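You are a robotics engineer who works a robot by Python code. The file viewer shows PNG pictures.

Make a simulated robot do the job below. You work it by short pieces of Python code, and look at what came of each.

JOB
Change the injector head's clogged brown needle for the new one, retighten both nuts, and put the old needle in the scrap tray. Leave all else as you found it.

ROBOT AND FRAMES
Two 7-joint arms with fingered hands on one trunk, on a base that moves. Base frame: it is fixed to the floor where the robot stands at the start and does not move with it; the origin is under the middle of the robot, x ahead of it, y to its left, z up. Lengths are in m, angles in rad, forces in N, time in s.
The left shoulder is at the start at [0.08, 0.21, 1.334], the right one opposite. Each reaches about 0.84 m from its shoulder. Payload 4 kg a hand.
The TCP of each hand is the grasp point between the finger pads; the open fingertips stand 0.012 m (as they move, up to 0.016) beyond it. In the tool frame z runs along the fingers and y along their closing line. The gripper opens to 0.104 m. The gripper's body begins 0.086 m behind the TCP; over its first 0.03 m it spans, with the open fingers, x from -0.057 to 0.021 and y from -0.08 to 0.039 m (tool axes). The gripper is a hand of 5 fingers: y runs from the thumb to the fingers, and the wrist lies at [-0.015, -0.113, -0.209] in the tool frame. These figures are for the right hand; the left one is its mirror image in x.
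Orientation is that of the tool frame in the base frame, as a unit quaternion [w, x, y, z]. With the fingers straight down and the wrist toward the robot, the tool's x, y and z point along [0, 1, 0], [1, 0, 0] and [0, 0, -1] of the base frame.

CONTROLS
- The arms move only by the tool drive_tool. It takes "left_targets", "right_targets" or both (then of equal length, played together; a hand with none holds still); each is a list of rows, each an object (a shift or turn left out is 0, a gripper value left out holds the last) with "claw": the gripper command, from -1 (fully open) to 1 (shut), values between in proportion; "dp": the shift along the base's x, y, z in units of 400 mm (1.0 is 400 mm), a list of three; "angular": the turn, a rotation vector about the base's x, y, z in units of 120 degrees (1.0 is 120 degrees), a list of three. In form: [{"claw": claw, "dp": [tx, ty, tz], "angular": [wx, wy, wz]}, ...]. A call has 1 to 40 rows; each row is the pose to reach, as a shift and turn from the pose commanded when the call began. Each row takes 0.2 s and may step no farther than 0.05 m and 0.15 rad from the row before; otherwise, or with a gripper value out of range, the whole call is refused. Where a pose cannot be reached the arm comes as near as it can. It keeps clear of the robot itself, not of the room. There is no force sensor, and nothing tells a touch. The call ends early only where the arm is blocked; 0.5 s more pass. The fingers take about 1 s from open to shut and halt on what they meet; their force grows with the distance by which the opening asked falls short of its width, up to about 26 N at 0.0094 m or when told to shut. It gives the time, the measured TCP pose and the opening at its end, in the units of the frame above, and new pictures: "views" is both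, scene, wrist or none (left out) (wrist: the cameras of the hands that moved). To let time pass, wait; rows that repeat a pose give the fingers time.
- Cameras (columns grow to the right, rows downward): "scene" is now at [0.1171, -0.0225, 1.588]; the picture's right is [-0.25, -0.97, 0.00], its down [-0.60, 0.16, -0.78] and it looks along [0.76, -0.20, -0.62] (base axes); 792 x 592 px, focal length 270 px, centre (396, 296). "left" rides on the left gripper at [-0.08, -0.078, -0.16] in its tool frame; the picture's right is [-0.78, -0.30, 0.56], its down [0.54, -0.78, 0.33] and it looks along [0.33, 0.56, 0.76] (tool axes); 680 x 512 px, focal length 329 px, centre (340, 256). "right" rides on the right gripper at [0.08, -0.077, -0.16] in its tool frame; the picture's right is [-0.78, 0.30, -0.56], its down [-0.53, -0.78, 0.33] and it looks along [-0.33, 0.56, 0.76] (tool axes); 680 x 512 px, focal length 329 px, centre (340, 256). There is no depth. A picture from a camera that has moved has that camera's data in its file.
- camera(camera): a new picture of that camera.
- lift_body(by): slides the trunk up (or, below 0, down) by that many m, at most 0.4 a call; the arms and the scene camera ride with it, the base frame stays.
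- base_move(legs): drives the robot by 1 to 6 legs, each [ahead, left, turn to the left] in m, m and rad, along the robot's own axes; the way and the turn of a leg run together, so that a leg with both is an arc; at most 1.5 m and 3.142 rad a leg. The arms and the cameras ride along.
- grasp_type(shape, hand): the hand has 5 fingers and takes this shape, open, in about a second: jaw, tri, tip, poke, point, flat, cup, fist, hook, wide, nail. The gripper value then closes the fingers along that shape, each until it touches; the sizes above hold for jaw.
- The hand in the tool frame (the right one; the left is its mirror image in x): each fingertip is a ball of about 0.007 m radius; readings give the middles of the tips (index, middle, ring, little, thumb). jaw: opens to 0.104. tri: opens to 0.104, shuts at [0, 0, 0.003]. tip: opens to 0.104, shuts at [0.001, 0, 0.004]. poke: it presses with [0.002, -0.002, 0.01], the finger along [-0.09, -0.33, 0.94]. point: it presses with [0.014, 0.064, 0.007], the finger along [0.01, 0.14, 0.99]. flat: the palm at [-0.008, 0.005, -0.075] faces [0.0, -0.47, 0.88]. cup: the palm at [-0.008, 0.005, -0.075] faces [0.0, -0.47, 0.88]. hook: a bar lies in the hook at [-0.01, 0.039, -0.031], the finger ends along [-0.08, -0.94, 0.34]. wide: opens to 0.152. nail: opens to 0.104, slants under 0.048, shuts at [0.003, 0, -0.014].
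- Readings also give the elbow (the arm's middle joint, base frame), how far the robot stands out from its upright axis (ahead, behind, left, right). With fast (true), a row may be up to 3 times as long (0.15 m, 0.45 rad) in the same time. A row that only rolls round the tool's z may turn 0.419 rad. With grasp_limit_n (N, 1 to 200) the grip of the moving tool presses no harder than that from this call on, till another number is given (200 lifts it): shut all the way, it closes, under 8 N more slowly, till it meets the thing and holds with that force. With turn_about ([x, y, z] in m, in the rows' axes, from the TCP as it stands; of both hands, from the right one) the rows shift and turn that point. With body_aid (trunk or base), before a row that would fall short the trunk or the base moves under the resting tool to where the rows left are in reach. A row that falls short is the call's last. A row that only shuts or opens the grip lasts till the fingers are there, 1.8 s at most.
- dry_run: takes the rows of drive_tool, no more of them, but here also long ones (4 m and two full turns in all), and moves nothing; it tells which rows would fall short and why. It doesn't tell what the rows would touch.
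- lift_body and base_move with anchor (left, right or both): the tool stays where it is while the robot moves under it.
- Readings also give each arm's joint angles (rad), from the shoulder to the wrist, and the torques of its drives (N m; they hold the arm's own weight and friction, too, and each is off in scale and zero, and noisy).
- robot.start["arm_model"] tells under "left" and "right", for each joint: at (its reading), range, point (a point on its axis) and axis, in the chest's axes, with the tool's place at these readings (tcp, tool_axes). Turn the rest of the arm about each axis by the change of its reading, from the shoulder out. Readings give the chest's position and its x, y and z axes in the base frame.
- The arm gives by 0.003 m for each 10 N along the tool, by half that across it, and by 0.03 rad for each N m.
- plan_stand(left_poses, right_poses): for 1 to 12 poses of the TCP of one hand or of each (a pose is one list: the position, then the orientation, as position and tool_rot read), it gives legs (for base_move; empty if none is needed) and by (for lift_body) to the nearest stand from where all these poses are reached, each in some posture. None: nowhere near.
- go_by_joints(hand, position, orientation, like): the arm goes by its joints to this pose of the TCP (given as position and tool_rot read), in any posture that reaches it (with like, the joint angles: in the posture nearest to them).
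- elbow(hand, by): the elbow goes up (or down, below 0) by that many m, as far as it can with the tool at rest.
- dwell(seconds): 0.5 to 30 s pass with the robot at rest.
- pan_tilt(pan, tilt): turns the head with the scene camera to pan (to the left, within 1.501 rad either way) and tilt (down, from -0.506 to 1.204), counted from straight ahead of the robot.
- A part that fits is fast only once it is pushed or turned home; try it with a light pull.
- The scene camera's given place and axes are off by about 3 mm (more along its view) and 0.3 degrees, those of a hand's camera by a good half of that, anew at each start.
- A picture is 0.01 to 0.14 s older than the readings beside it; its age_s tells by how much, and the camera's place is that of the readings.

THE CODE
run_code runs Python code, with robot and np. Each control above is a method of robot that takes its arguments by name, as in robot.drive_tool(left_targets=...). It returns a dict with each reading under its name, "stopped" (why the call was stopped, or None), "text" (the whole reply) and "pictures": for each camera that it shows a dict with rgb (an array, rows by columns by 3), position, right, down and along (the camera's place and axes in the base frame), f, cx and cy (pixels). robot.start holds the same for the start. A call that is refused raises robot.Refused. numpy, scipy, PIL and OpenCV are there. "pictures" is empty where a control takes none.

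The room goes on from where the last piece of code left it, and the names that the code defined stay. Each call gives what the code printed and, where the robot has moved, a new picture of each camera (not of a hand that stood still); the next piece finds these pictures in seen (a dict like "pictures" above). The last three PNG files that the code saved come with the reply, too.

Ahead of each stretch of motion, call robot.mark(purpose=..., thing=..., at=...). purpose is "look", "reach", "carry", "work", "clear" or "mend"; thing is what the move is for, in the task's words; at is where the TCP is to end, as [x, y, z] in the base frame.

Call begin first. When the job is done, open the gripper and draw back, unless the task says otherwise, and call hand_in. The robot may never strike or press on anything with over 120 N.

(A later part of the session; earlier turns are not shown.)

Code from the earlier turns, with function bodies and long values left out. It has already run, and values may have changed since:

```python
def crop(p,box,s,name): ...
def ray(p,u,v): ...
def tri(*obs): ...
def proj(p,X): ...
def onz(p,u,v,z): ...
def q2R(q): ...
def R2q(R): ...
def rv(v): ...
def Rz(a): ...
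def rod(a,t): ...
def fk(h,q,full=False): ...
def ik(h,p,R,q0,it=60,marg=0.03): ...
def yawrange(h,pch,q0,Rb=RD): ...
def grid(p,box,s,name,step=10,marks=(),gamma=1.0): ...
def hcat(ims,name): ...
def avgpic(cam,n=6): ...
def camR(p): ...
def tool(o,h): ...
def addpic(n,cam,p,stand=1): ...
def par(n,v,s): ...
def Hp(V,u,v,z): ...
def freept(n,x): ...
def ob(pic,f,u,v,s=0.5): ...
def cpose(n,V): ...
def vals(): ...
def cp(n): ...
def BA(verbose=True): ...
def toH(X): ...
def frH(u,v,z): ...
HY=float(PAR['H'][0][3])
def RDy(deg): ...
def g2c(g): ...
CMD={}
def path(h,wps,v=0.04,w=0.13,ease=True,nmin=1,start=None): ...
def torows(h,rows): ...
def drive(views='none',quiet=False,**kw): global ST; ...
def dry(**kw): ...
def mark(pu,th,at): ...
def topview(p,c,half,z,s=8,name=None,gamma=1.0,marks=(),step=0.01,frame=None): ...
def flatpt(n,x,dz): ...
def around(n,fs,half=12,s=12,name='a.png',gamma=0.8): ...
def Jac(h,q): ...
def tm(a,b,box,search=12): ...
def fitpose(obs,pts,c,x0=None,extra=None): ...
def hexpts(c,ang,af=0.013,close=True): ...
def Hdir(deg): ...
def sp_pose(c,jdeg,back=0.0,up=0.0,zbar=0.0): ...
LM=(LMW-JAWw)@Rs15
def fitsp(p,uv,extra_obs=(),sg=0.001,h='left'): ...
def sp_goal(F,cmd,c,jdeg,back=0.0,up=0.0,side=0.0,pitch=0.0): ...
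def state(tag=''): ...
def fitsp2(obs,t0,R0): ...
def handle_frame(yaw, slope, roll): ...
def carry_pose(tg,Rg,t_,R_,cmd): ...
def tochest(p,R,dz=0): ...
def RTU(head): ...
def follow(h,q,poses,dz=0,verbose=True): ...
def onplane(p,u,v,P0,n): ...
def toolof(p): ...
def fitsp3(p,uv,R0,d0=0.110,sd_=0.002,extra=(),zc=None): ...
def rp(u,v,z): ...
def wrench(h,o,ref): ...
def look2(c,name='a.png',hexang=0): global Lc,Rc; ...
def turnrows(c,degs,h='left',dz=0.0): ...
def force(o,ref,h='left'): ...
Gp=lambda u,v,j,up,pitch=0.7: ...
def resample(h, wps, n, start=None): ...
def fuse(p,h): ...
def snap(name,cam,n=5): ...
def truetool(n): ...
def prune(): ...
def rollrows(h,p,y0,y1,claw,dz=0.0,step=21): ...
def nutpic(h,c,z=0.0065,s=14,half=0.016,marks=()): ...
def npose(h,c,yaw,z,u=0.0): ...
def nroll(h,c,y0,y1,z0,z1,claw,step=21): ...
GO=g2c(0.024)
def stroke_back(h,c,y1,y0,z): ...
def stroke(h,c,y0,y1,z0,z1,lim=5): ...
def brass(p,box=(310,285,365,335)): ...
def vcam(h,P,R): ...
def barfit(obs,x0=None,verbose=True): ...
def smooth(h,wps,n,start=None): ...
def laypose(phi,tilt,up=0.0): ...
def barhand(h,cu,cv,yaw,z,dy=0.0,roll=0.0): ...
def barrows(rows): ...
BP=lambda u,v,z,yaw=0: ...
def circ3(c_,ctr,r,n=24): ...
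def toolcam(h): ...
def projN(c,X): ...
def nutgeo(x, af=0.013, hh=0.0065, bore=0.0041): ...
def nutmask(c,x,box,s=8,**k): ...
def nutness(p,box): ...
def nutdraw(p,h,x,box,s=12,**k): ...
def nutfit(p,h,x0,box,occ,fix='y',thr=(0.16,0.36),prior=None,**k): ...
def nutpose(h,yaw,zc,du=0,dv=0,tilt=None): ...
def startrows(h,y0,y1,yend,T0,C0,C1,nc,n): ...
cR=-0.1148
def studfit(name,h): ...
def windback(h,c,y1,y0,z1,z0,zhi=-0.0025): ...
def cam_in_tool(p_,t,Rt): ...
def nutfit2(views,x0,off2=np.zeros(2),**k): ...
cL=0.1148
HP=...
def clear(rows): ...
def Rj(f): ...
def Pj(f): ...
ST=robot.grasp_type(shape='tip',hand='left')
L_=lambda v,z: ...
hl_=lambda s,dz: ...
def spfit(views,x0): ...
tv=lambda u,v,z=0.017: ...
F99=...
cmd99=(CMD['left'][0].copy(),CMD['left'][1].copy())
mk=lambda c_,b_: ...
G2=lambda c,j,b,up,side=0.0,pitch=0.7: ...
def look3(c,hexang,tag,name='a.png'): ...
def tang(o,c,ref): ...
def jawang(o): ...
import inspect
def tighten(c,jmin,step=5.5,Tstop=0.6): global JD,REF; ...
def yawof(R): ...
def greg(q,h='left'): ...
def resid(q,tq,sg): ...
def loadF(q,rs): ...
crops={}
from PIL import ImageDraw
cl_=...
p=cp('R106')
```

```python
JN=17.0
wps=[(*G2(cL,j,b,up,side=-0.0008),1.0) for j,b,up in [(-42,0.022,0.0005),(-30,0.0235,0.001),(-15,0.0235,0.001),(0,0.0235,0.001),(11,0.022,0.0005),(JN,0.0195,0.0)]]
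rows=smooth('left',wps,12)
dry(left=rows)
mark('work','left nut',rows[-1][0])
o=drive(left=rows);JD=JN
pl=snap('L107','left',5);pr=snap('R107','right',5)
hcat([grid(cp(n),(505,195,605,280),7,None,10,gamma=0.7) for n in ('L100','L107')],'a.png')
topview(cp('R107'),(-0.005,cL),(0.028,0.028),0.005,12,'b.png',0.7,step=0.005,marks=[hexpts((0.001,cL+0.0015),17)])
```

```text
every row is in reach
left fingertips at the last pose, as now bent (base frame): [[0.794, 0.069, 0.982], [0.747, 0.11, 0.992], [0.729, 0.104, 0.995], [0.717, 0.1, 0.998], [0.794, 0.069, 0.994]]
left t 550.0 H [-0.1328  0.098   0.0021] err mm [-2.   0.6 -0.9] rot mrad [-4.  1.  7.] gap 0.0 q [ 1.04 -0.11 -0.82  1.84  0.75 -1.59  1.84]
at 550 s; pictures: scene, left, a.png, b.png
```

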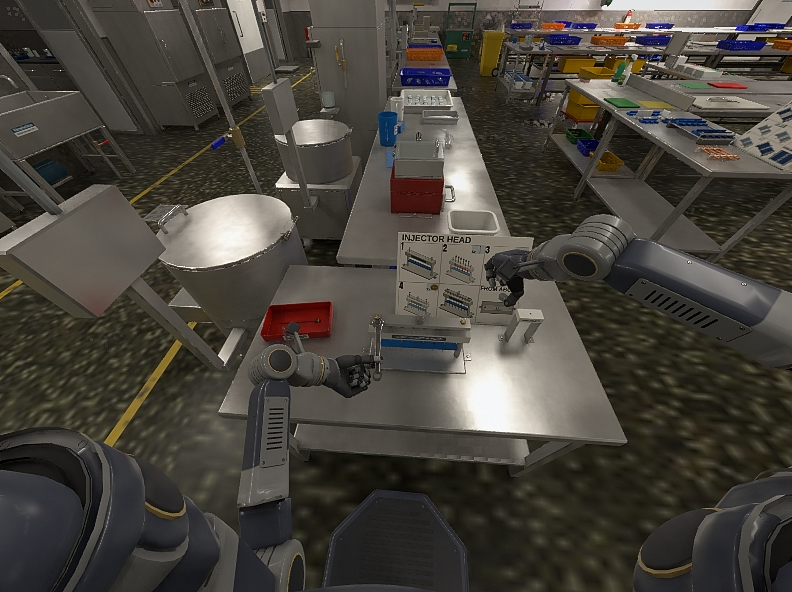

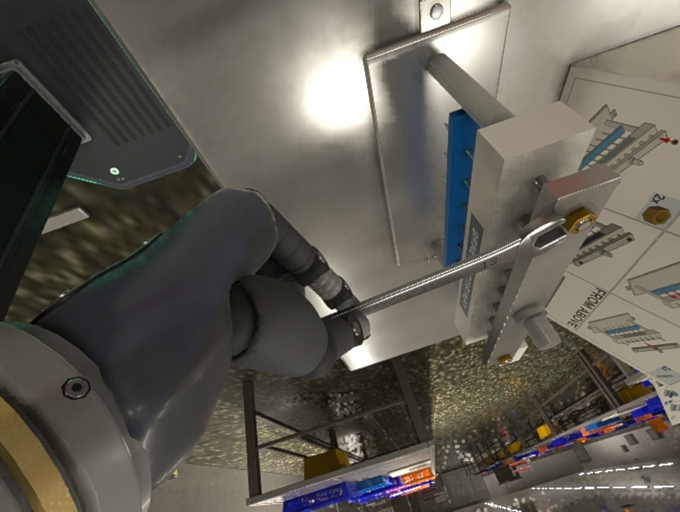

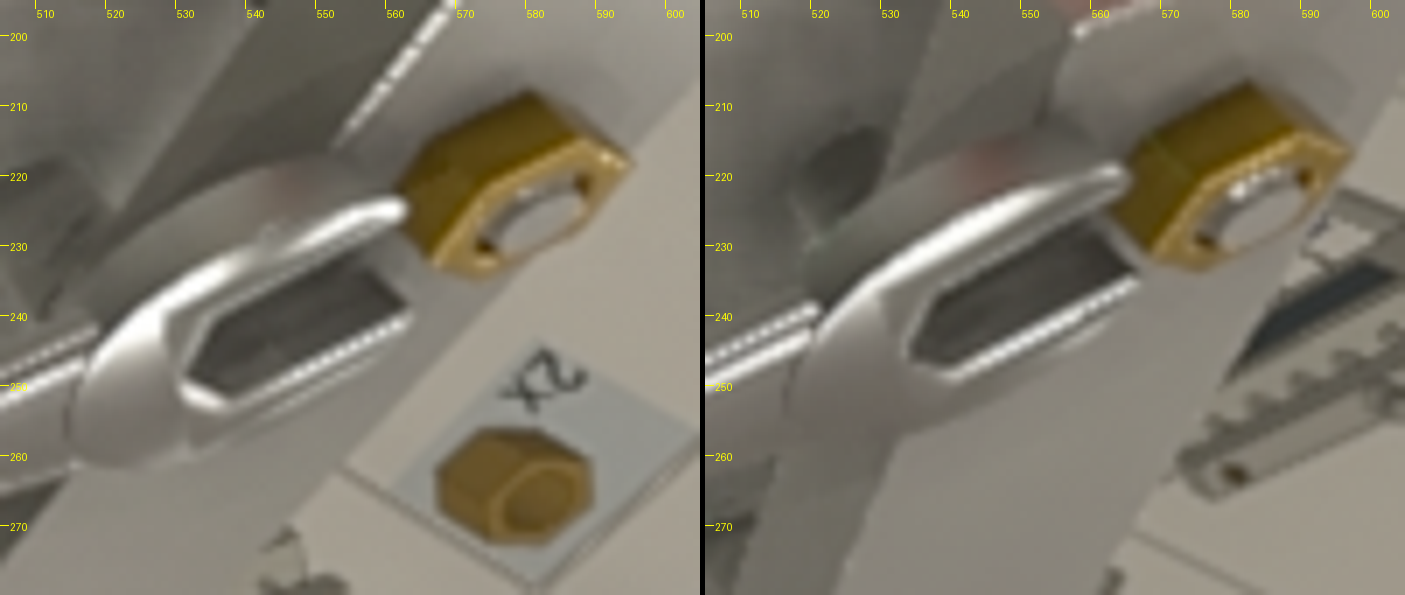

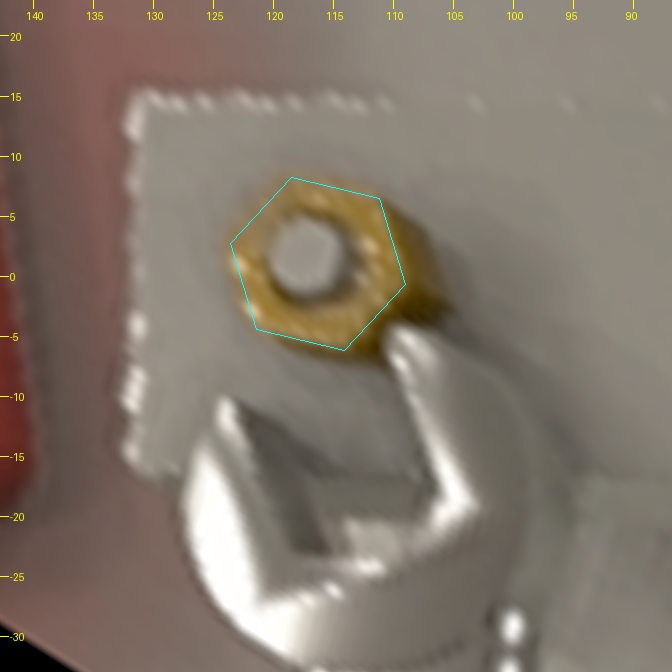

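```python
JD=16.0;SIDE=-0.0036
rows=smooth('left',[(*G2(cL,JD,0.0175,0.0,side=SIDE),1.0)],2)
mark('work','left nut',G2(cL,JD,0.0005,0.0,side=SIDE)[0])
o=drive(left=rows)
pl=snap('L108','left',5);pr=snap('R108','right',5)
hcat([grid(cp(n),(505,195,605,280),7,None,10,gamma=0.7) for n in ('L100','L108')],'a.png')
topview(cp('R108'),(-0.005,cL),(0.028,0.028),0.005,12,'b.png',0.7,step=0.005,marks=[hexpts((0.001,cL+0.0015),17)])
```

```text
left t 550.9 H [-0.1294  0.0974  0.0033] err mm [-1.1 -0.2  0.3] rot mrad [ 1.  5. -0.] gap 0.0 q [ 1.03 -0.07 -0.83  1.82  0.78 -1.59  1.85]
at 551 s; pictures: scene, a.png, b.png
```

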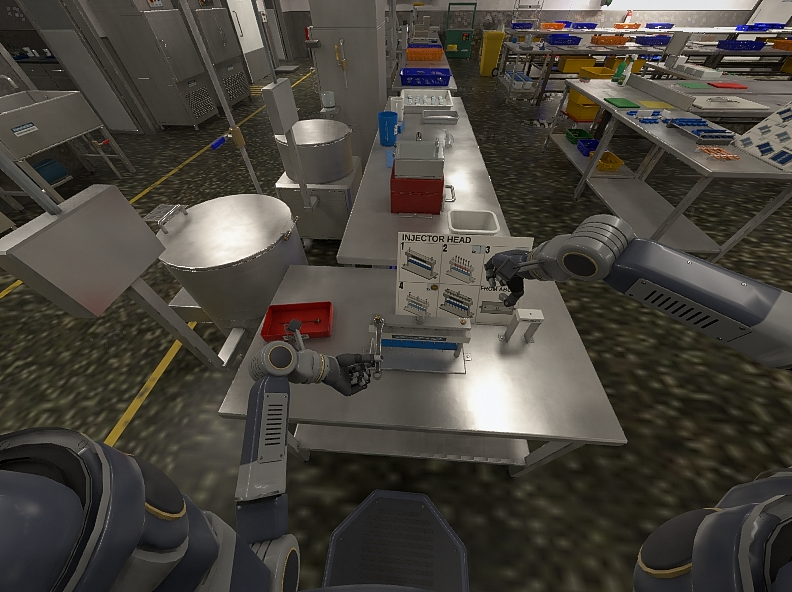

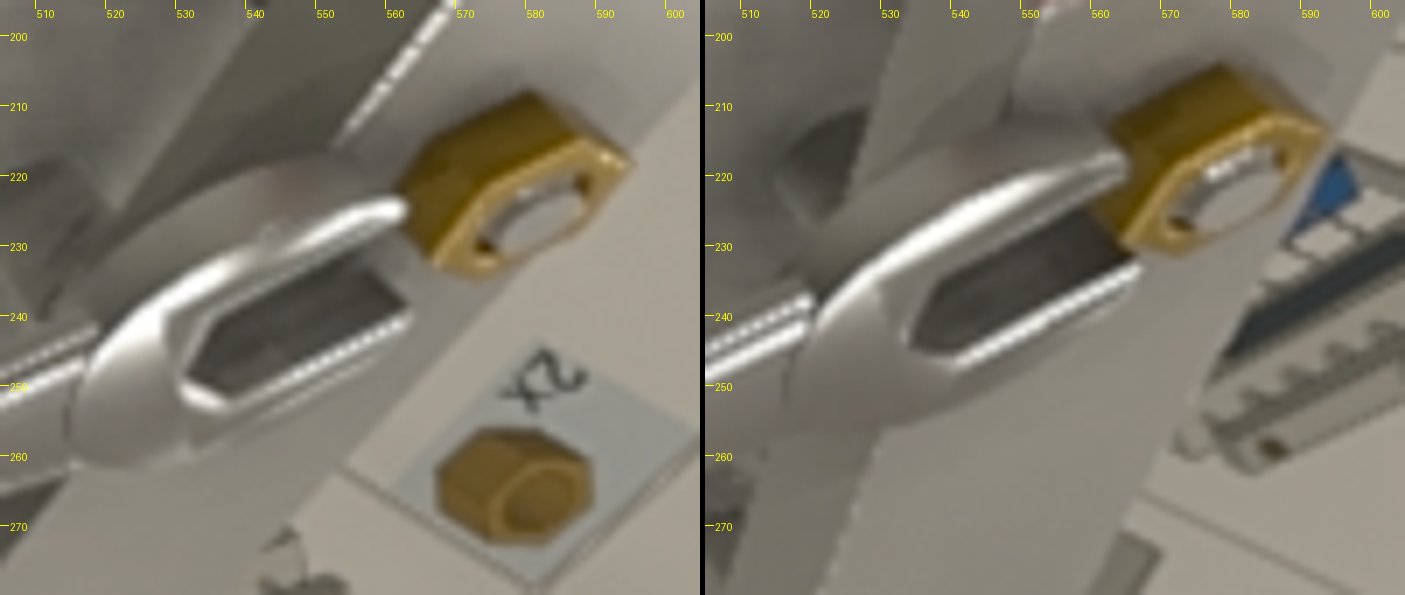

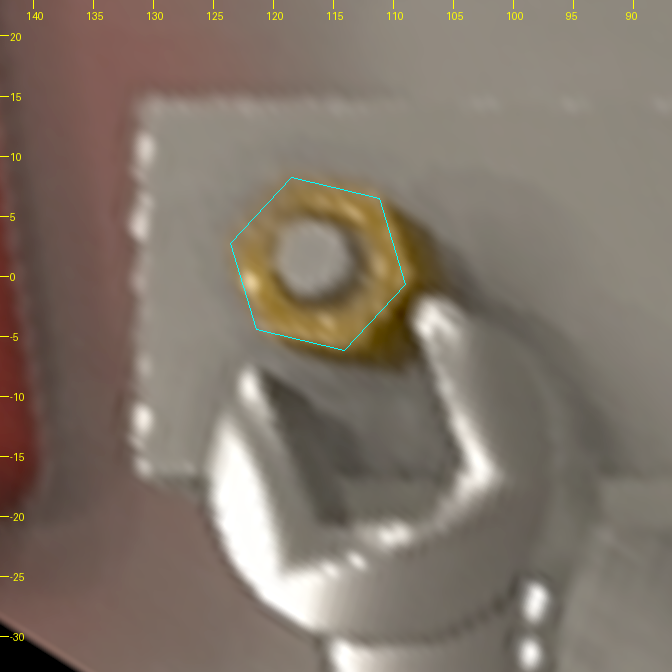

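```python
SIDE=-0.0046
rows=smooth('left',[(*G2(cL,JD,0.0135,0.0,side=SIDE),1.0),(*G2(cL,JD,0.0012,0.0,side=SIDE),1.0)],4)
o=drive(left=rows)
def load(o,c):
    q=np.array(o['left_joint angles']);rs=resid(q,np.array(o['left_joint torques']),np.zeros(7));F,C=loadF(q,rs)
    rr=toH(tool(o,'left')[0])[:2]-[0,c];r_=np.linalg.norm(rr);tn=np.array([-rr[1],rr[0],0]);
    return dict(T=round(float(tn@F),2),sd=round(float(np.sqrt(tn@C@tn)),2),push=round(float(-rr@F[:2]/r_),1),Fz=round(float(F[2]),1))
print(load(o,cL))
look3(cL,JD,'109')
```

```text
left t 552.0 H [-0.1136  0.1017  0.0046] err mm [-1.2  0.5  1.6] rot mrad [-1.  5. -6.] gap 0.0 q [ 1.01  0.02 -0.86  1.78  0.83 -1.56  1.9 ]
{'T': -0.08, 'sd': 0.08, 'push': 2.0, 'Fz': 0.9}
at 552 s; pictures: scene, left, a.png
```

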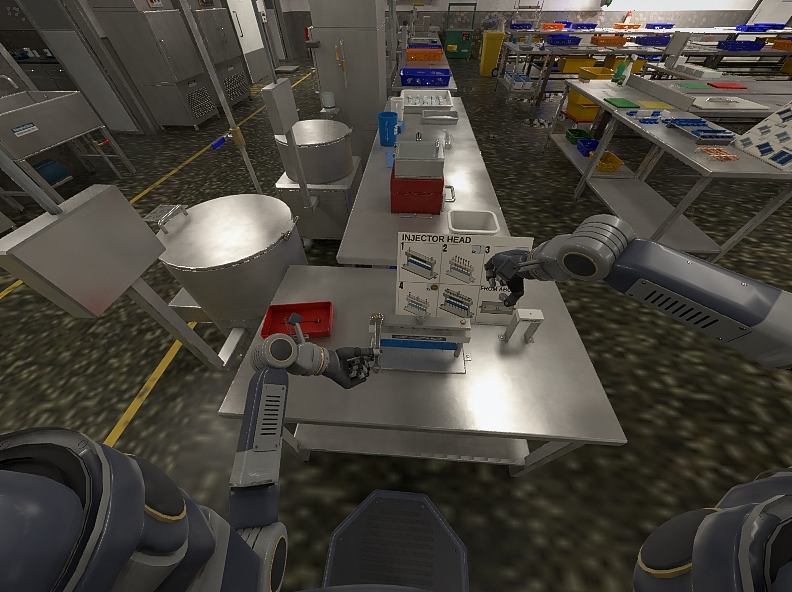

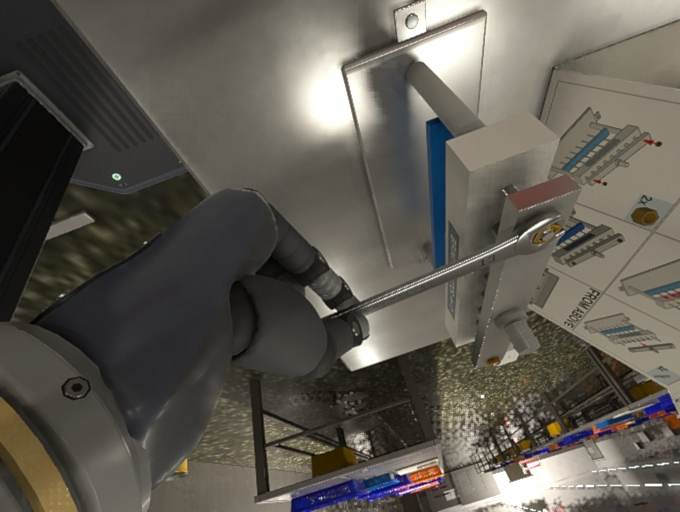

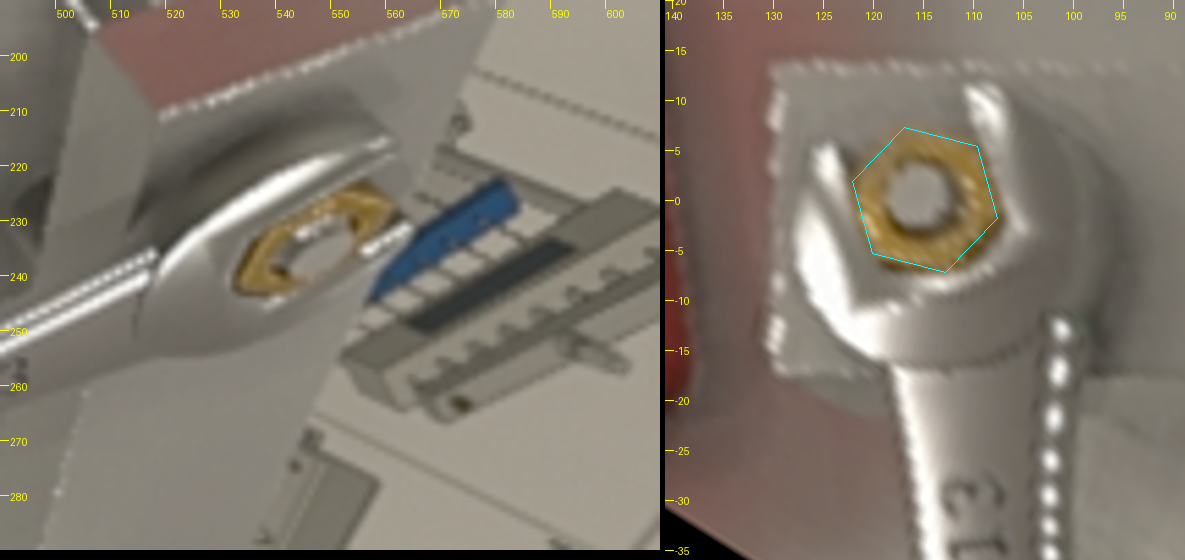

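```python
def tighten(c,jmin,step=5.0,Tstop=0.5,dz=0.0):
    global JD
    while JD-step>=jmin-0.01:
        o=drive(left=turnrows(c,[-step*0.5,-step],dz=dz),quiet=True);JD-=step;dz=0.0
        t,R=tool(o,'left');e=Rz(-HY)@(t-CMD['left'][0])*1e3
        L_=load(o,c)
        print('JD',JD,'meas',jawang(o),'err',e.round(1),L_,'tips',np.round(o['left_fingertips'][0],4),np.round(o['left_fingertips'][4],4),'q',np.round(o['left_joint angles'],2))
        if abs(L_['T'])>Tstop or o['stopped']: break
mark('work','left nut',turnrows(cL,[-22])[0][0])
tighten(cL,-9,dz=-0.0008)
look3(cL,JD+3,'110')
```

```text
JD 11.0 meas 11.1 err [-2.  -0.7 -0.1] {'T': -0.08, 'sd': 0.08, 'push': 2.6, 'Fz': -0.0} tips [-0.0019  0.003   0.0043] [ 0.     -0.0082  0.0026] q [ 1.    0.09 -0.85  1.72  0.9  -1.6   1.85]
JD 6.0 meas 6.3 err [-1.7  0.5  0.9] {'T': -0.14, 'sd': 0.07, 'push': 2.2, 'Fz': 0.3} tips [-0.0019  0.003   0.0043] [ 0.     -0.0082  0.0026] q [ 0.99  0.18 -0.85  1.66  0.97 -1.64  1.8 ]
JD 1.0 meas 1.1 err [-1.3 -0.1  2.4] {'T': -0.28, 'sd': 0.07, 'push': 1.6, 'Fz': 0.6} tips [-0.0019  0.003   0.0043] [ 0.     -0.0082  0.0026] q [ 0.96  0.27 -0.84  1.58  1.05 -1.68  1.74]
JD -4.0 meas -4.0 err [-0.5 -0.9 -0.2] {'T': -0.28, 'sd': 0.07, 'push': 1.4, 'Fz': 0.7} tips [-0.0019  0.003   0.0043] [ 0.     -0.0082  0.0026] q [ 0.96  0.36 -0.87  1.5   1.13 -1.71  1.68]
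JD -9.0 meas -8.6 err [-2.2  0.7  0.7] {'T': -0.32, 'sd': 0.07, 'push': 1.5, 'Fz': 1.1} tips [-0.0019  0.003   0.0043] [ 0.     -0.0082  0.0026] q [ 0.92  0.45 -0.86  1.41  1.18 -1.74  1.62]
at 556 s; pictures: scene, left, a.png
```

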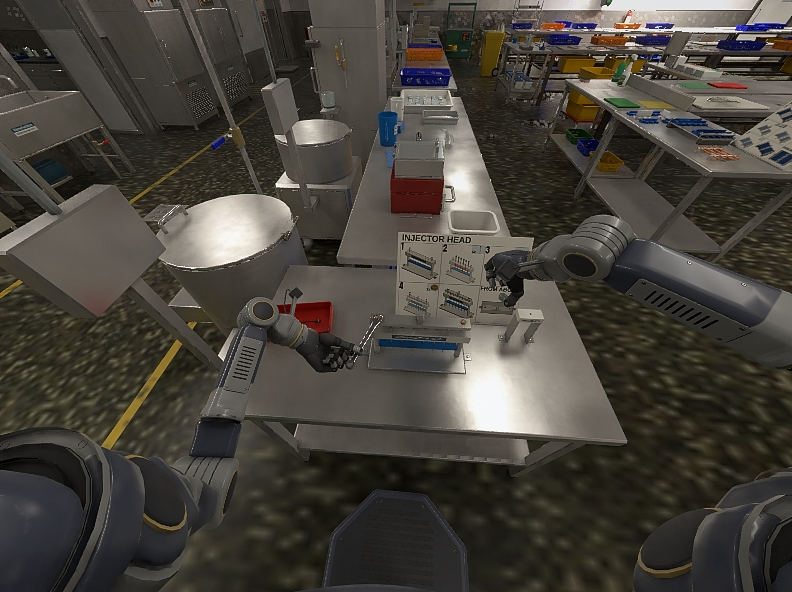

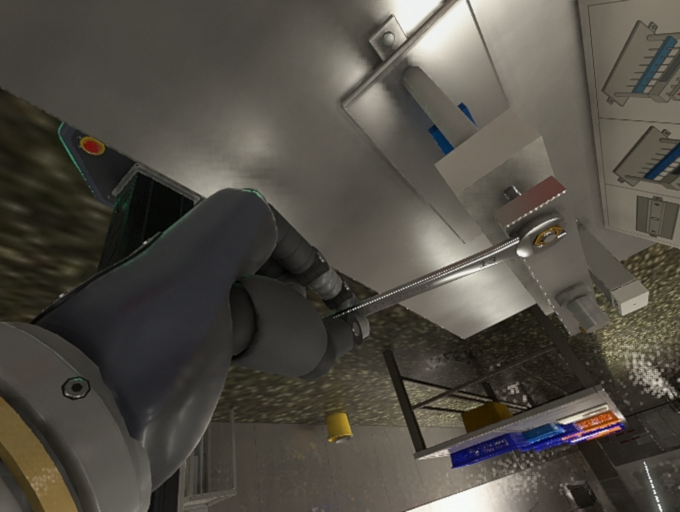

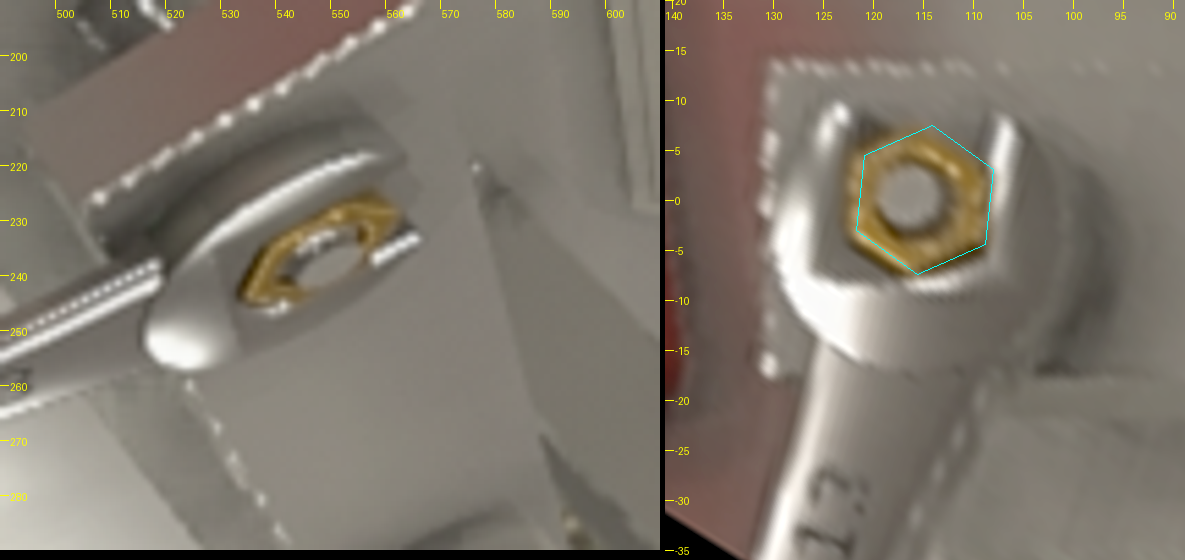

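```python
mark('work','left nut',turnrows(cL,[-20])[0][0])
tighten(cL,-29,Tstop=0.65)
look3(cL,JD+5,'111')
```

```text
JD -14.0 meas -13.9 err [-0.3 -0.9  1.8] {'T': -0.25, 'sd': 0.06, 'push': 2.0, 'Fz': 0.3} tips [-0.0019  0.003   0.0043] [ 0.     -0.0082  0.0026] q [ 0.87  0.53 -0.86  1.31  1.24 -1.78  1.54]
JD -19.0 meas -18.9 err [-2.2  0.6  0.4] {'T': -0.34, 'sd': 0.07, 'push': 2.4, 'Fz': 0.7} tips [-0.0019  0.003   0.0043] [ 0.     -0.0082  0.0026] q [ 0.82  0.61 -0.85  1.21  1.28 -1.81  1.46]
JD -24.0 meas -24.4 err [-4.5 -5.3  1.1] {'T': -1.31, 'sd': 0.07, 'push': 2.0, 'Fz': 0.9} tips [-0.0019  0.003   0.0043] [ 0.     -0.0082  0.0026] q [ 0.76  0.68 -0.85  1.11  1.31 -1.84  1.37]
at 559 s; pictures: scene, left, a.png
```

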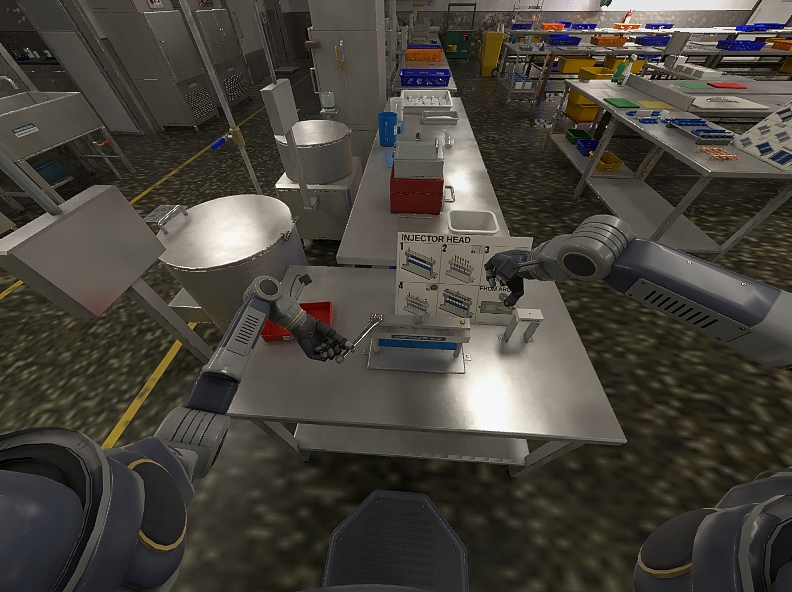

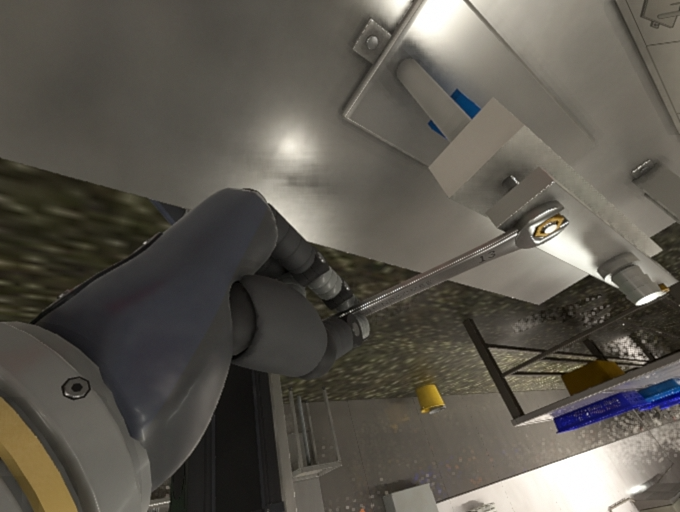

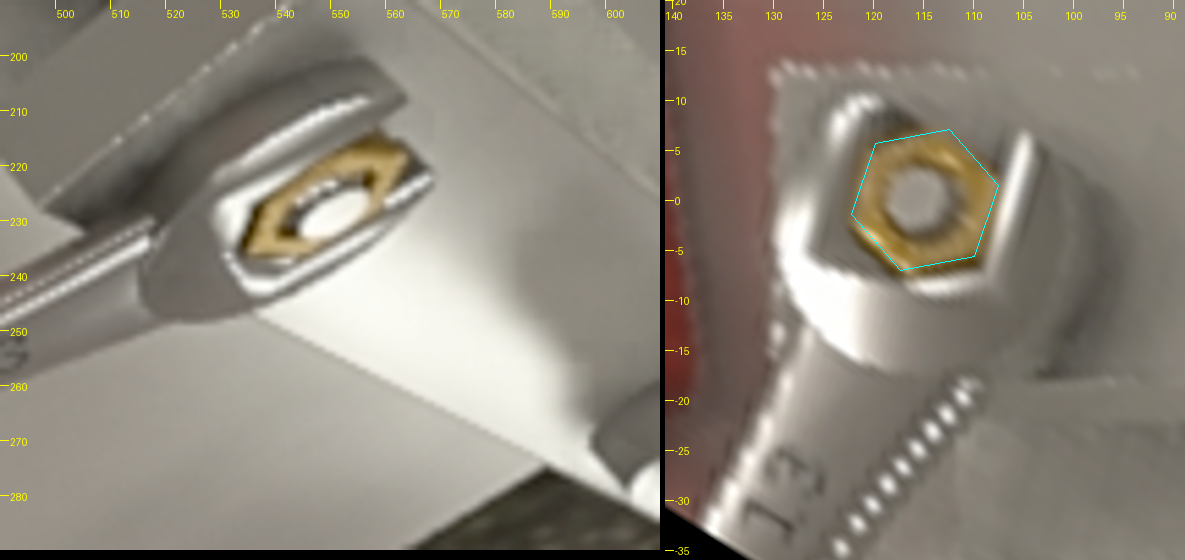

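```python
mark('clear','left nut',turnrows(cL,[4.5])[0][0])
o=drive(left=turnrows(cL,[2.5,4.5]));JD+=4.5
print(load(o,cL))
look3(cL,-14,'112')
for j in (69,60,54,45,30,15,0,-12):
    P_,R_=G2(cR,j,0.0,0.0,side=-0.0046)
    print(j,toH(P_).round(3))
print(HP)
```

```text
left t 559.2 H [-0.1013  0.1686  0.0035] err mm [-1.8 -0.4  1.3] rot mrad [ 1. -2.  4.] gap 0.0 q [ 0.81  0.61 -0.85  1.21  1.27 -1.82  1.45]
{'T': -0.4, 'sd': 0.07, 'push': 1.6, 'Fz': 1.3}
69 [-0.056 -0.212  0.003]
60 [-0.071 -0.202  0.003]
54 [-0.079 -0.194  0.003]
45 [-0.091 -0.18   0.003]
30 [-0.105 -0.155  0.003]
15 [-0.111 -0.126  0.003]
0 [-0.111 -0.097  0.003]
-12 [-0.105 -0.074  0.003]
[[ 0.     0.035  0.01 ]
 [ 0.    -0.035  0.01 ]
 [ 0.058  0.041 -0.06 ]
 [-0.024  0.045 -0.06 ]
 [ 0.058  0.041 -0.13 ]
 [-0.024  0.041 -0.13 ]
 [ 0.    -0.075 -0.07 ]
 [-0.105 -0.078 -0.16 ]
 [ 0.015 -0.113 -0.209]]
at 559 s; pictures: scene, left, a.png
```

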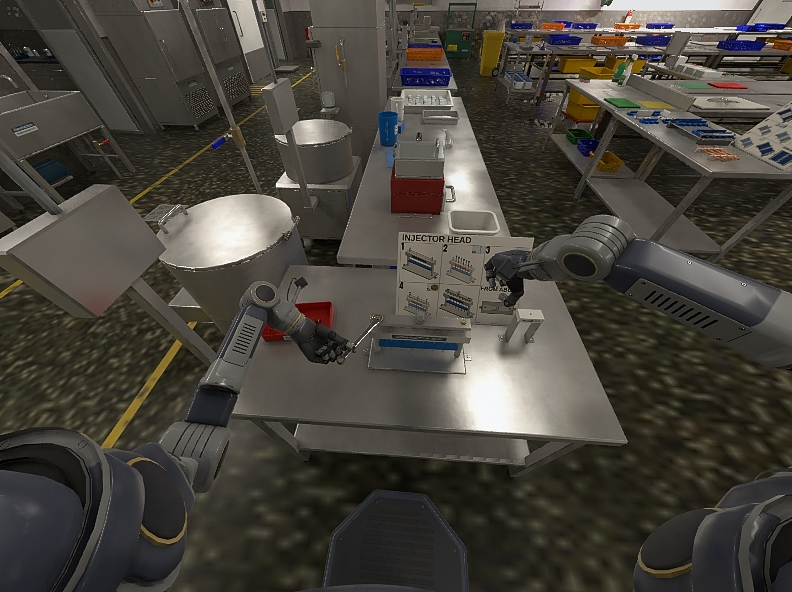

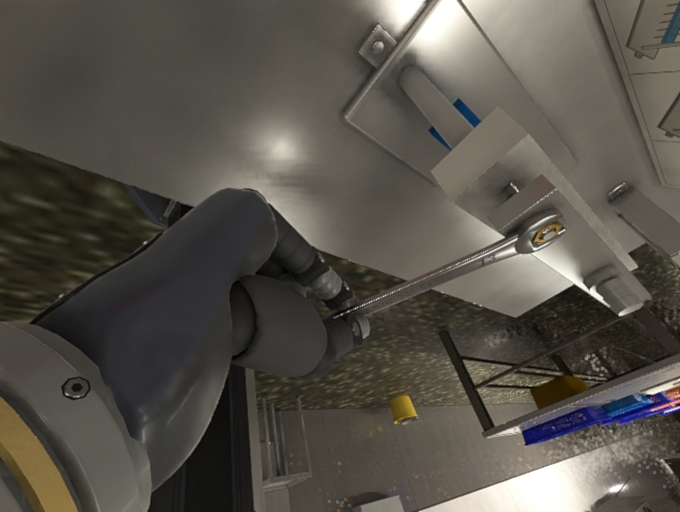

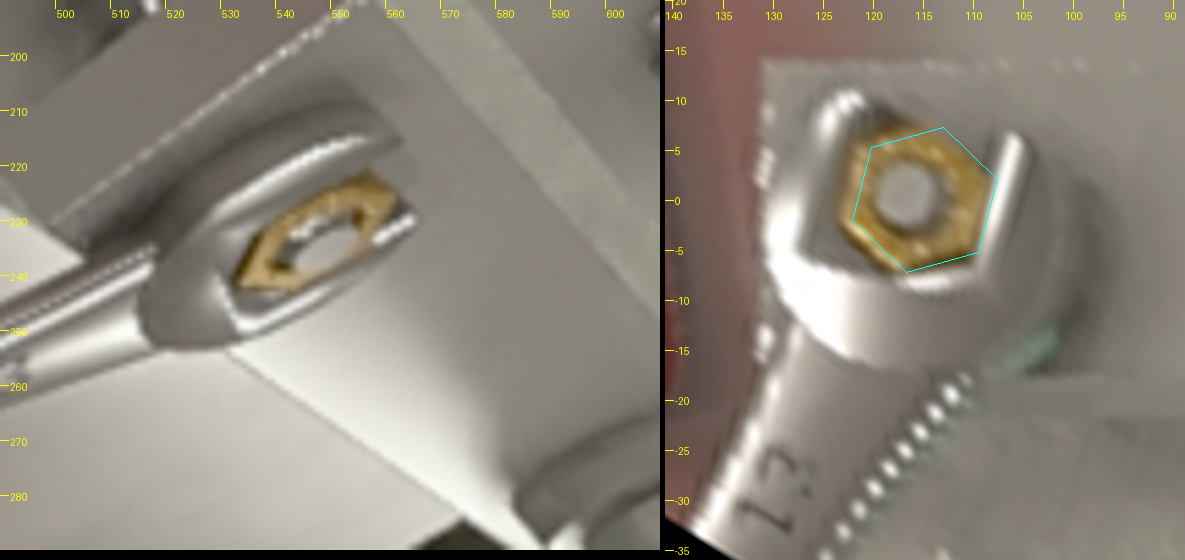

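```python
SV=[CMD['left'][0].copy(),CMD['left'][1].copy(),1.0]
def test(jt,jend=-12):
    wps=[(*G2(cL,-17,0.022,0.002,side=-0.0046),1.0),(*sp_goal(F99,cmd99,(-0.045,0.0),(jt-17)/2,0,0.016,pitch=0.7),1.0),(*G2(cR,jt,0.03,0.014,side=-0.0046),1.0),(*G2(cR,jt,0.019,0.0,side=-0.0046),1.0)]
    rows=smooth('left',wps,22)+[(*G2(cR,jt,0.0,0.0,side=-0.0046),1.0)]+[(*G2(cR,j,0.0,0.0,side=-0.0046),1.0) for j in np.linspace(jt,jend,13)[1:]]
    print('jt',jt);dry(left=rows)
    return rows
for jt in (69,54,40): rows=test(jt)
q=np.array(ST['left_joint angles'])
out=follow('left',q,[(r[0],r[1]) for r in test(69)[::2]])
```

```text
jt 69
left hand would fall short: row 17, 18, 19, 20, 21, 22, 23, 24, 34, 35 (row 17: joint 2, 7 at its end (1 is at the shoulder); short by 0.013 m and 0.052 rad; another posture of the arm reaches the last pose; with body_aid the robot looks for a place from which the rows are in reach)
left fingertips at the last pose, as now bent (base frame): [[0.869, -0.089, 0.982], [0.847, -0.03, 0.992], [0.829, -0.026, 0.995], [0.817, -0.024, 0.998], [0.868, -0.09, 0.994]]
jt 54
left hand would fall short: row 34, 35 (row 34: joint 1 at its end (1 is at the shoulder); short by 0.01 m and 0.087 rad; another posture of the arm reaches the last pose; with body_aid the robot looks for a place from which the rows are in reach)
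left fingertips at the last pose, as now bent (base frame): [[0.869, -0.089, 0.982], [0.847, -0.03, 0.992], [0.829, -0.026, 0.995], [0.817, -0.024, 0.998], [0.868, -0.09, 0.994]]
jt 40
every row is in reach
left fingertips at the last pose, as now bent (base frame): [[0.869, -0.089, 0.982], [0.847, -0.03, 0.992], [0.829, -0.026, 0.995], [0.817, -0.024, 0.998], [0.868, -0.09, 0.994]]
jt 69
left hand would fall short: row 17, 18, 19, 20, 21, 22, 23, 24, 34, 35 (row 17: joint 2, 7 at its end (1 is at the shoulder); short by 0.013 m and 0.052 rad; another posture of the arm reaches the last pose; with body_aid the robot looks for a place from which the rows are in reach)
left fingertips at the last pose, as now bent (base frame): [[0.869, -0.089, 0.982], [0.847, -0.03, 0.992], [0.829, -0.026, 0.995], [0.817, -0.024, 0.998], [0.868, -0.09, 0.994]]
[-0.103  0.17   0.003] [ 0.81  0.61 -0.85  1.2   1.27 -1.81  1.45] 0.0 elbow [ 0.18  0.34 -0.25]
[-0.122  0.17   0.005] [ 0.9   0.52 -0.86  1.33  1.23 -1.84  1.5 ] 0.0 elbow [ 0.15  0.33 -0.27]
[-0.127  0.147  0.009] [ 0.97  0.38 -0.87  1.49  1.15 -1.78  1.64] 0.0001 elbow [ 0.12  0.3  -0.28]
[-0.138  0.096  0.014] [ 1.01  0.14 -0.92  1.73  0.96 -1.68  1.82] 0.0 elbow [ 0.08  0.24 -0.3 ]
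[-0.148  0.031  0.017] [ 0.99 -0.16 -0.98  1.9   0.66 -1.51  1.97] 0.0 elbow [ 0.03  0.17 -0.29]
[-0.154 -0.028  0.019] [ 0.92 -0.41 -1.09  1.95  0.33 -1.25  2.15] 0.0 elbow [-0.01  0.12 -0.27]
[-0.142 -0.092  0.019] [ 1.   -0.57 -1.36  1.82 -0.05 -0.98  2.46] 0.0 elbow [-0.03  0.08 -0.25]
[-0.11  -0.164  0.019] [ 1.23 -0.85 -1.54  1.51 -0.54 -0.71  2.75] 0.0001 elbow [-0.02  0.   -0.2 ]
[-0.08  -0.22   0.018] [ 1.42 -1.12 -1.4   1.21 -1.02 -0.43  2.97] 0.0202 elbow [ 0.02 -0.06 -0.13]
[-0.068 -0.239  0.017] [ 1.47 -1.12 -1.38  1.16 -0.98 -0.37  2.97] 0.0602 elbow [ 0.03 -0.06 -0.13]
[-0.064 -0.232  0.006] [ 1.49 -1.12 -1.34  1.14 -0.99 -0.32  2.97] 0.0614 elbow [ 0.04 -0.06 -0.13]
[-0.056 -0.212  0.003] [ 1.5  -1.12 -1.33  1.16 -1.   -0.33  2.97] 0.051 elbow [ 0.04 -0.06 -0.13]
[-0.077 -0.196  0.003] [ 1.42 -1.09 -1.38  1.24 -0.92 -0.43  2.86] 0.0001 elbow [ 0.02 -0.05 -0.13]
[-0.094 -0.176  0.003] [ 1.35 -0.87 -1.52  1.43 -0.36 -0.72  2.45] 0.0 elbow [ 0.01 -0.01 -0.19]
[-0.106 -0.152  0.003] [ 1.39 -0.69 -1.58  1.54 -0.02 -1.    2.19] 0.0 elbow [ 0.02  0.03 -0.23]
[-0.111 -0.126  0.003] [ 1.56 -0.58 -1.67  1.56  0.19 -1.27  1.95] 0.0 elbow [ 0.06  0.05 -0.25]
[-0.111 -0.1    0.003] [ 1.84 -0.58 -1.81  1.49  0.28 -1.54  1.7 ] 0.0001 elbow [ 0.1   0.05 -0.25]
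[-0.105 -0.074  0.003] [ 1.84 -0.56 -1.79  1.48  0.35 -1.8   1.55] 0.0903 elbow [ 0.1   0.05 -0.26]
at 559 s; pictures: scene
```

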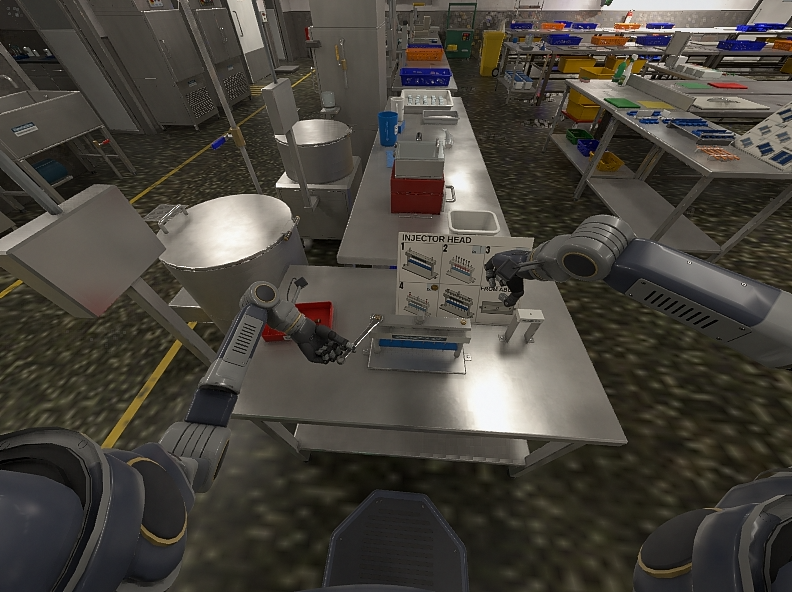

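```python
snap('Rq3','right',10)
ims=[]
for n in ('R5','Rq3'):
    p=cp(n)
    ims.append(topview(p,(0.0,cR),(0.013,0.013),0.006,16,None,0.7,step=0.005))
ims.append(topview(cp('Rq3'),(0.0,cR),(0.013,0.013),0.006,16,None,0.7,step=0.005,marks=[hexpts((0.0,cR),9)]))
hcat(ims,'a.png')
```

```text
at 559 s; pictures: a.png
```

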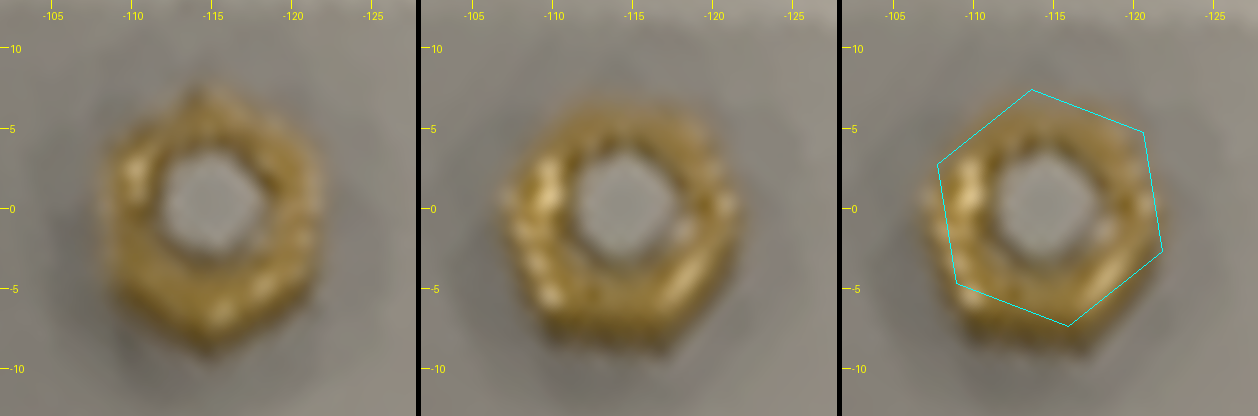

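```python
ims=[]
for n in ('R66','R67','R68','R69','R72','R75','R78','R100','R104','Rq2'):
    p=cp(n)
    im=topview(p,(0.0,cR),(0.012,0.012),0.006,12,None,0.7,step=0.005);ImageDraw.Draw(im).text((100,270),n,fill=(255,0,0));ims.append(im)
hcat(ims[:5],'a.png');hcat(ims[5:],'b.png')
```

```text
at 559 s; pictures: a.png, b.png
```

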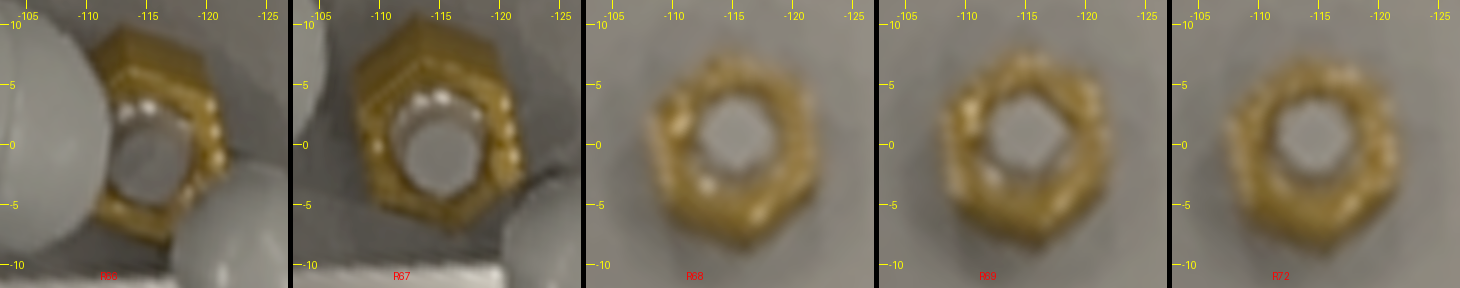

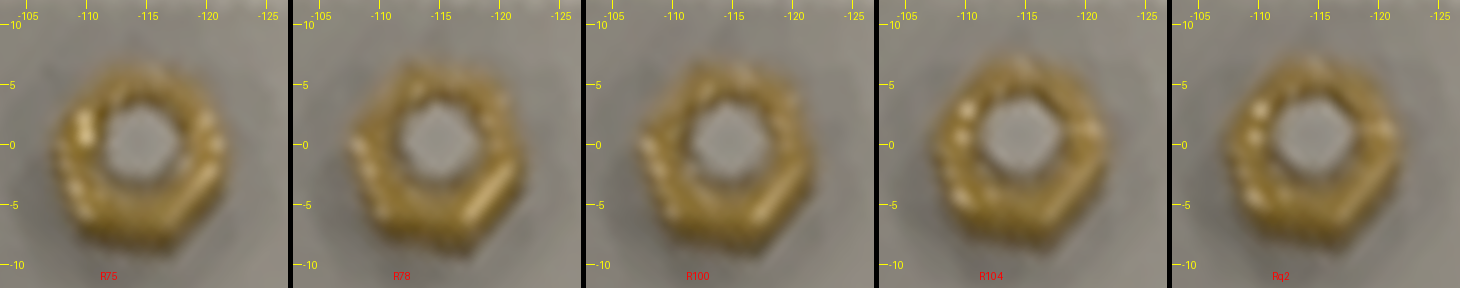

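```python
p0,R0,cl=turnrows(cL,[2.2])[0]
pb=p0-0.021*Hdir(-15)
WAIT=sp_goal(F99,cmd99,(-0.055,0.065),8,0,0.014,pitch=0.7)
rl=[(p0,R0,1.0)]+smooth('left',[(pb,R0,1.0),(pb-0.012*Hdir(-15)+[0,0,0.006],R0,1.0),(*WAIT,1.0)],14,start=(p0,R0,1.0))
# slow first part so that the jaw slides straight off
rl=[(p0,R0,1.0),(p0-0.004*Hdir(-15),R0,1.0),(p0-0.011*Hdir(-15),R0,1.0),(p0-0.020*Hdir(-15),R0,1.0)]
st=(p0-0.020*Hdir(-15),R0,1.0)
rl+=path('left',[(p0-0.034*Hdir(-15)+[0,0,0.005],R0,1.0)],v=0.016,ease=False,start=st)
rl+=smooth('left',[(*WAIT,1.0)],9,start=rl[-1])
rr=smooth('right',[(*npose('right',cR,85,0.065),GO),(*npose('right',cR,111,0.025),GO),(*npose('right',cR,111,0.012),GO)],len(rl)+2)
print(len(rl),len(rr),GO,CMD['right'][2])
n=max(len(rl),len(rr));rl+= [rl[-1]]*(n-len(rl))
dry(left=rl,right=rr)
for r in rl[::2]: print(toH(r[0]).round(3))
```

```text
14 16 0.5384615384615384 0.5384615384615384
every row is in reach
left fingertips at the last pose, as now bent (base frame): [[0.766, 0.033, 0.996], [0.726, 0.081, 1.006], [0.708, 0.078, 1.009], [0.695, 0.076, 1.012], [0.766, 0.032, 1.008]]
right fingertips at the last pose, as now bent (base frame): [[0.967, -0.078, 1.008], [0.991, -0.089, 1.042], [1.006, -0.082, 1.05], [1.014, -0.076, 1.056], [0.991, -0.109, 1.008]]
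[-0.101  0.165  0.002]
[-0.112  0.168  0.002]
[-0.134  0.174  0.007]
[-0.139  0.161  0.008]
[-0.149  0.13   0.011]
[-0.158  0.1    0.014]
[-0.167  0.075  0.017]
[-0.168  0.072  0.017]
at 559 s; pictures: scene
```

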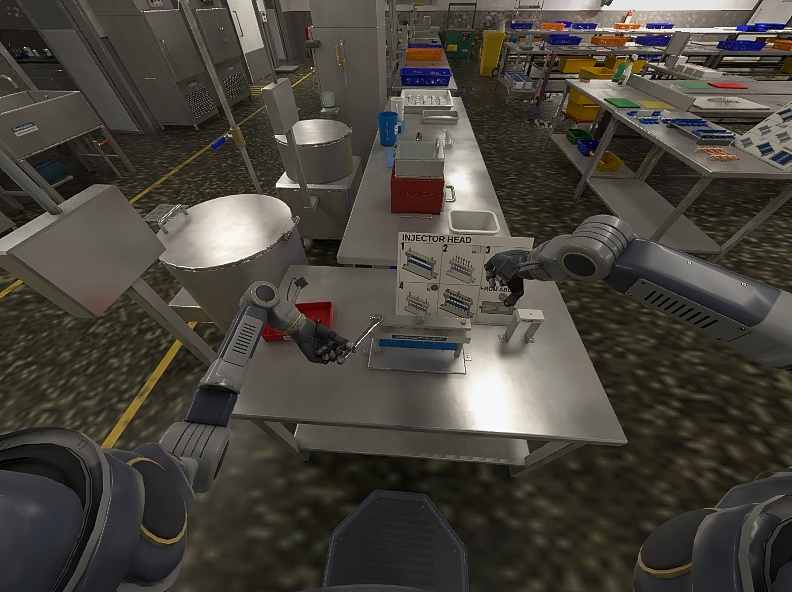

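```python
rr=smooth('right',[(*npose('right',cR,85,0.065),GO),(*npose('right',cR,111,0.022),GO),(*npose('right',cR,111,0.008),GO),(*npose('right',cR,111,-0.005),GO)],18)
rl=rl+[rl[-1]]*(len(rr)-len(rl))
for r in rr[-6:]: print(toH(r[0]).round(4),round(yawof(r[1])))
mark('reach','right nut',rr[-1][0])
o=drive(left=rl,right=rr)
pr=snap('R113','right',5);pl=snap('L113','left',5)
x=proj(cp('R113'),frH(0,cR,0.004))
hcat([grid(pr,(x[0]-45,x[1]-45,x[0]+45,x[1]+45),6,None,10,gamma=0.7),topview(cp('R113'),(0.0,cR),(0.022,0.022),0.006,12,None,0.7,step=0.005)],'a.png')
print(o['right_joint torques'],o['right_fingertips'])
```

```text
[ 0.0041 -0.1149  0.0495] 97
[ 0.0039 -0.1145  0.0393] 103
[ 0.0038 -0.1144  0.0277] 109
[ 0.0037 -0.1144  0.0131] 111
[ 0.0037 -0.1144 -0.0004] 111
[ 0.0037 -0.1144 -0.0053] 111
left t 563.9 H [-0.1685  0.0735  0.0172] err mm [-0.8  1.6  0.2] rot mrad [ 1.  3. -1.] gap 0.0 q [ 1.13 -0.15 -0.93  1.91  0.73 -1.74  1.77]
right t 563.9 H [ 0.002  -0.1129 -0.005 ] err mm [-1.7  1.4  0.3] rot mrad [6. 8. 0.] gap 0.0238 q [ 0.41  1.24 -1.45  0.69  1.92 -1.48 -1.75]
[-0.54, 12.33, 3.69, 0.8, 0.7, 0.02, -0.08] [[0.0036, 0.0184, -0.0131], [-0.009, -0.0032, -0.0483], [-0.0244, -0.0079, -0.0562], [-0.0361, -0.0087, -0.0614], [0.0029, -0.0193, -0.0142]]
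at 564 s; pictures: scene, right, left, a.png
```

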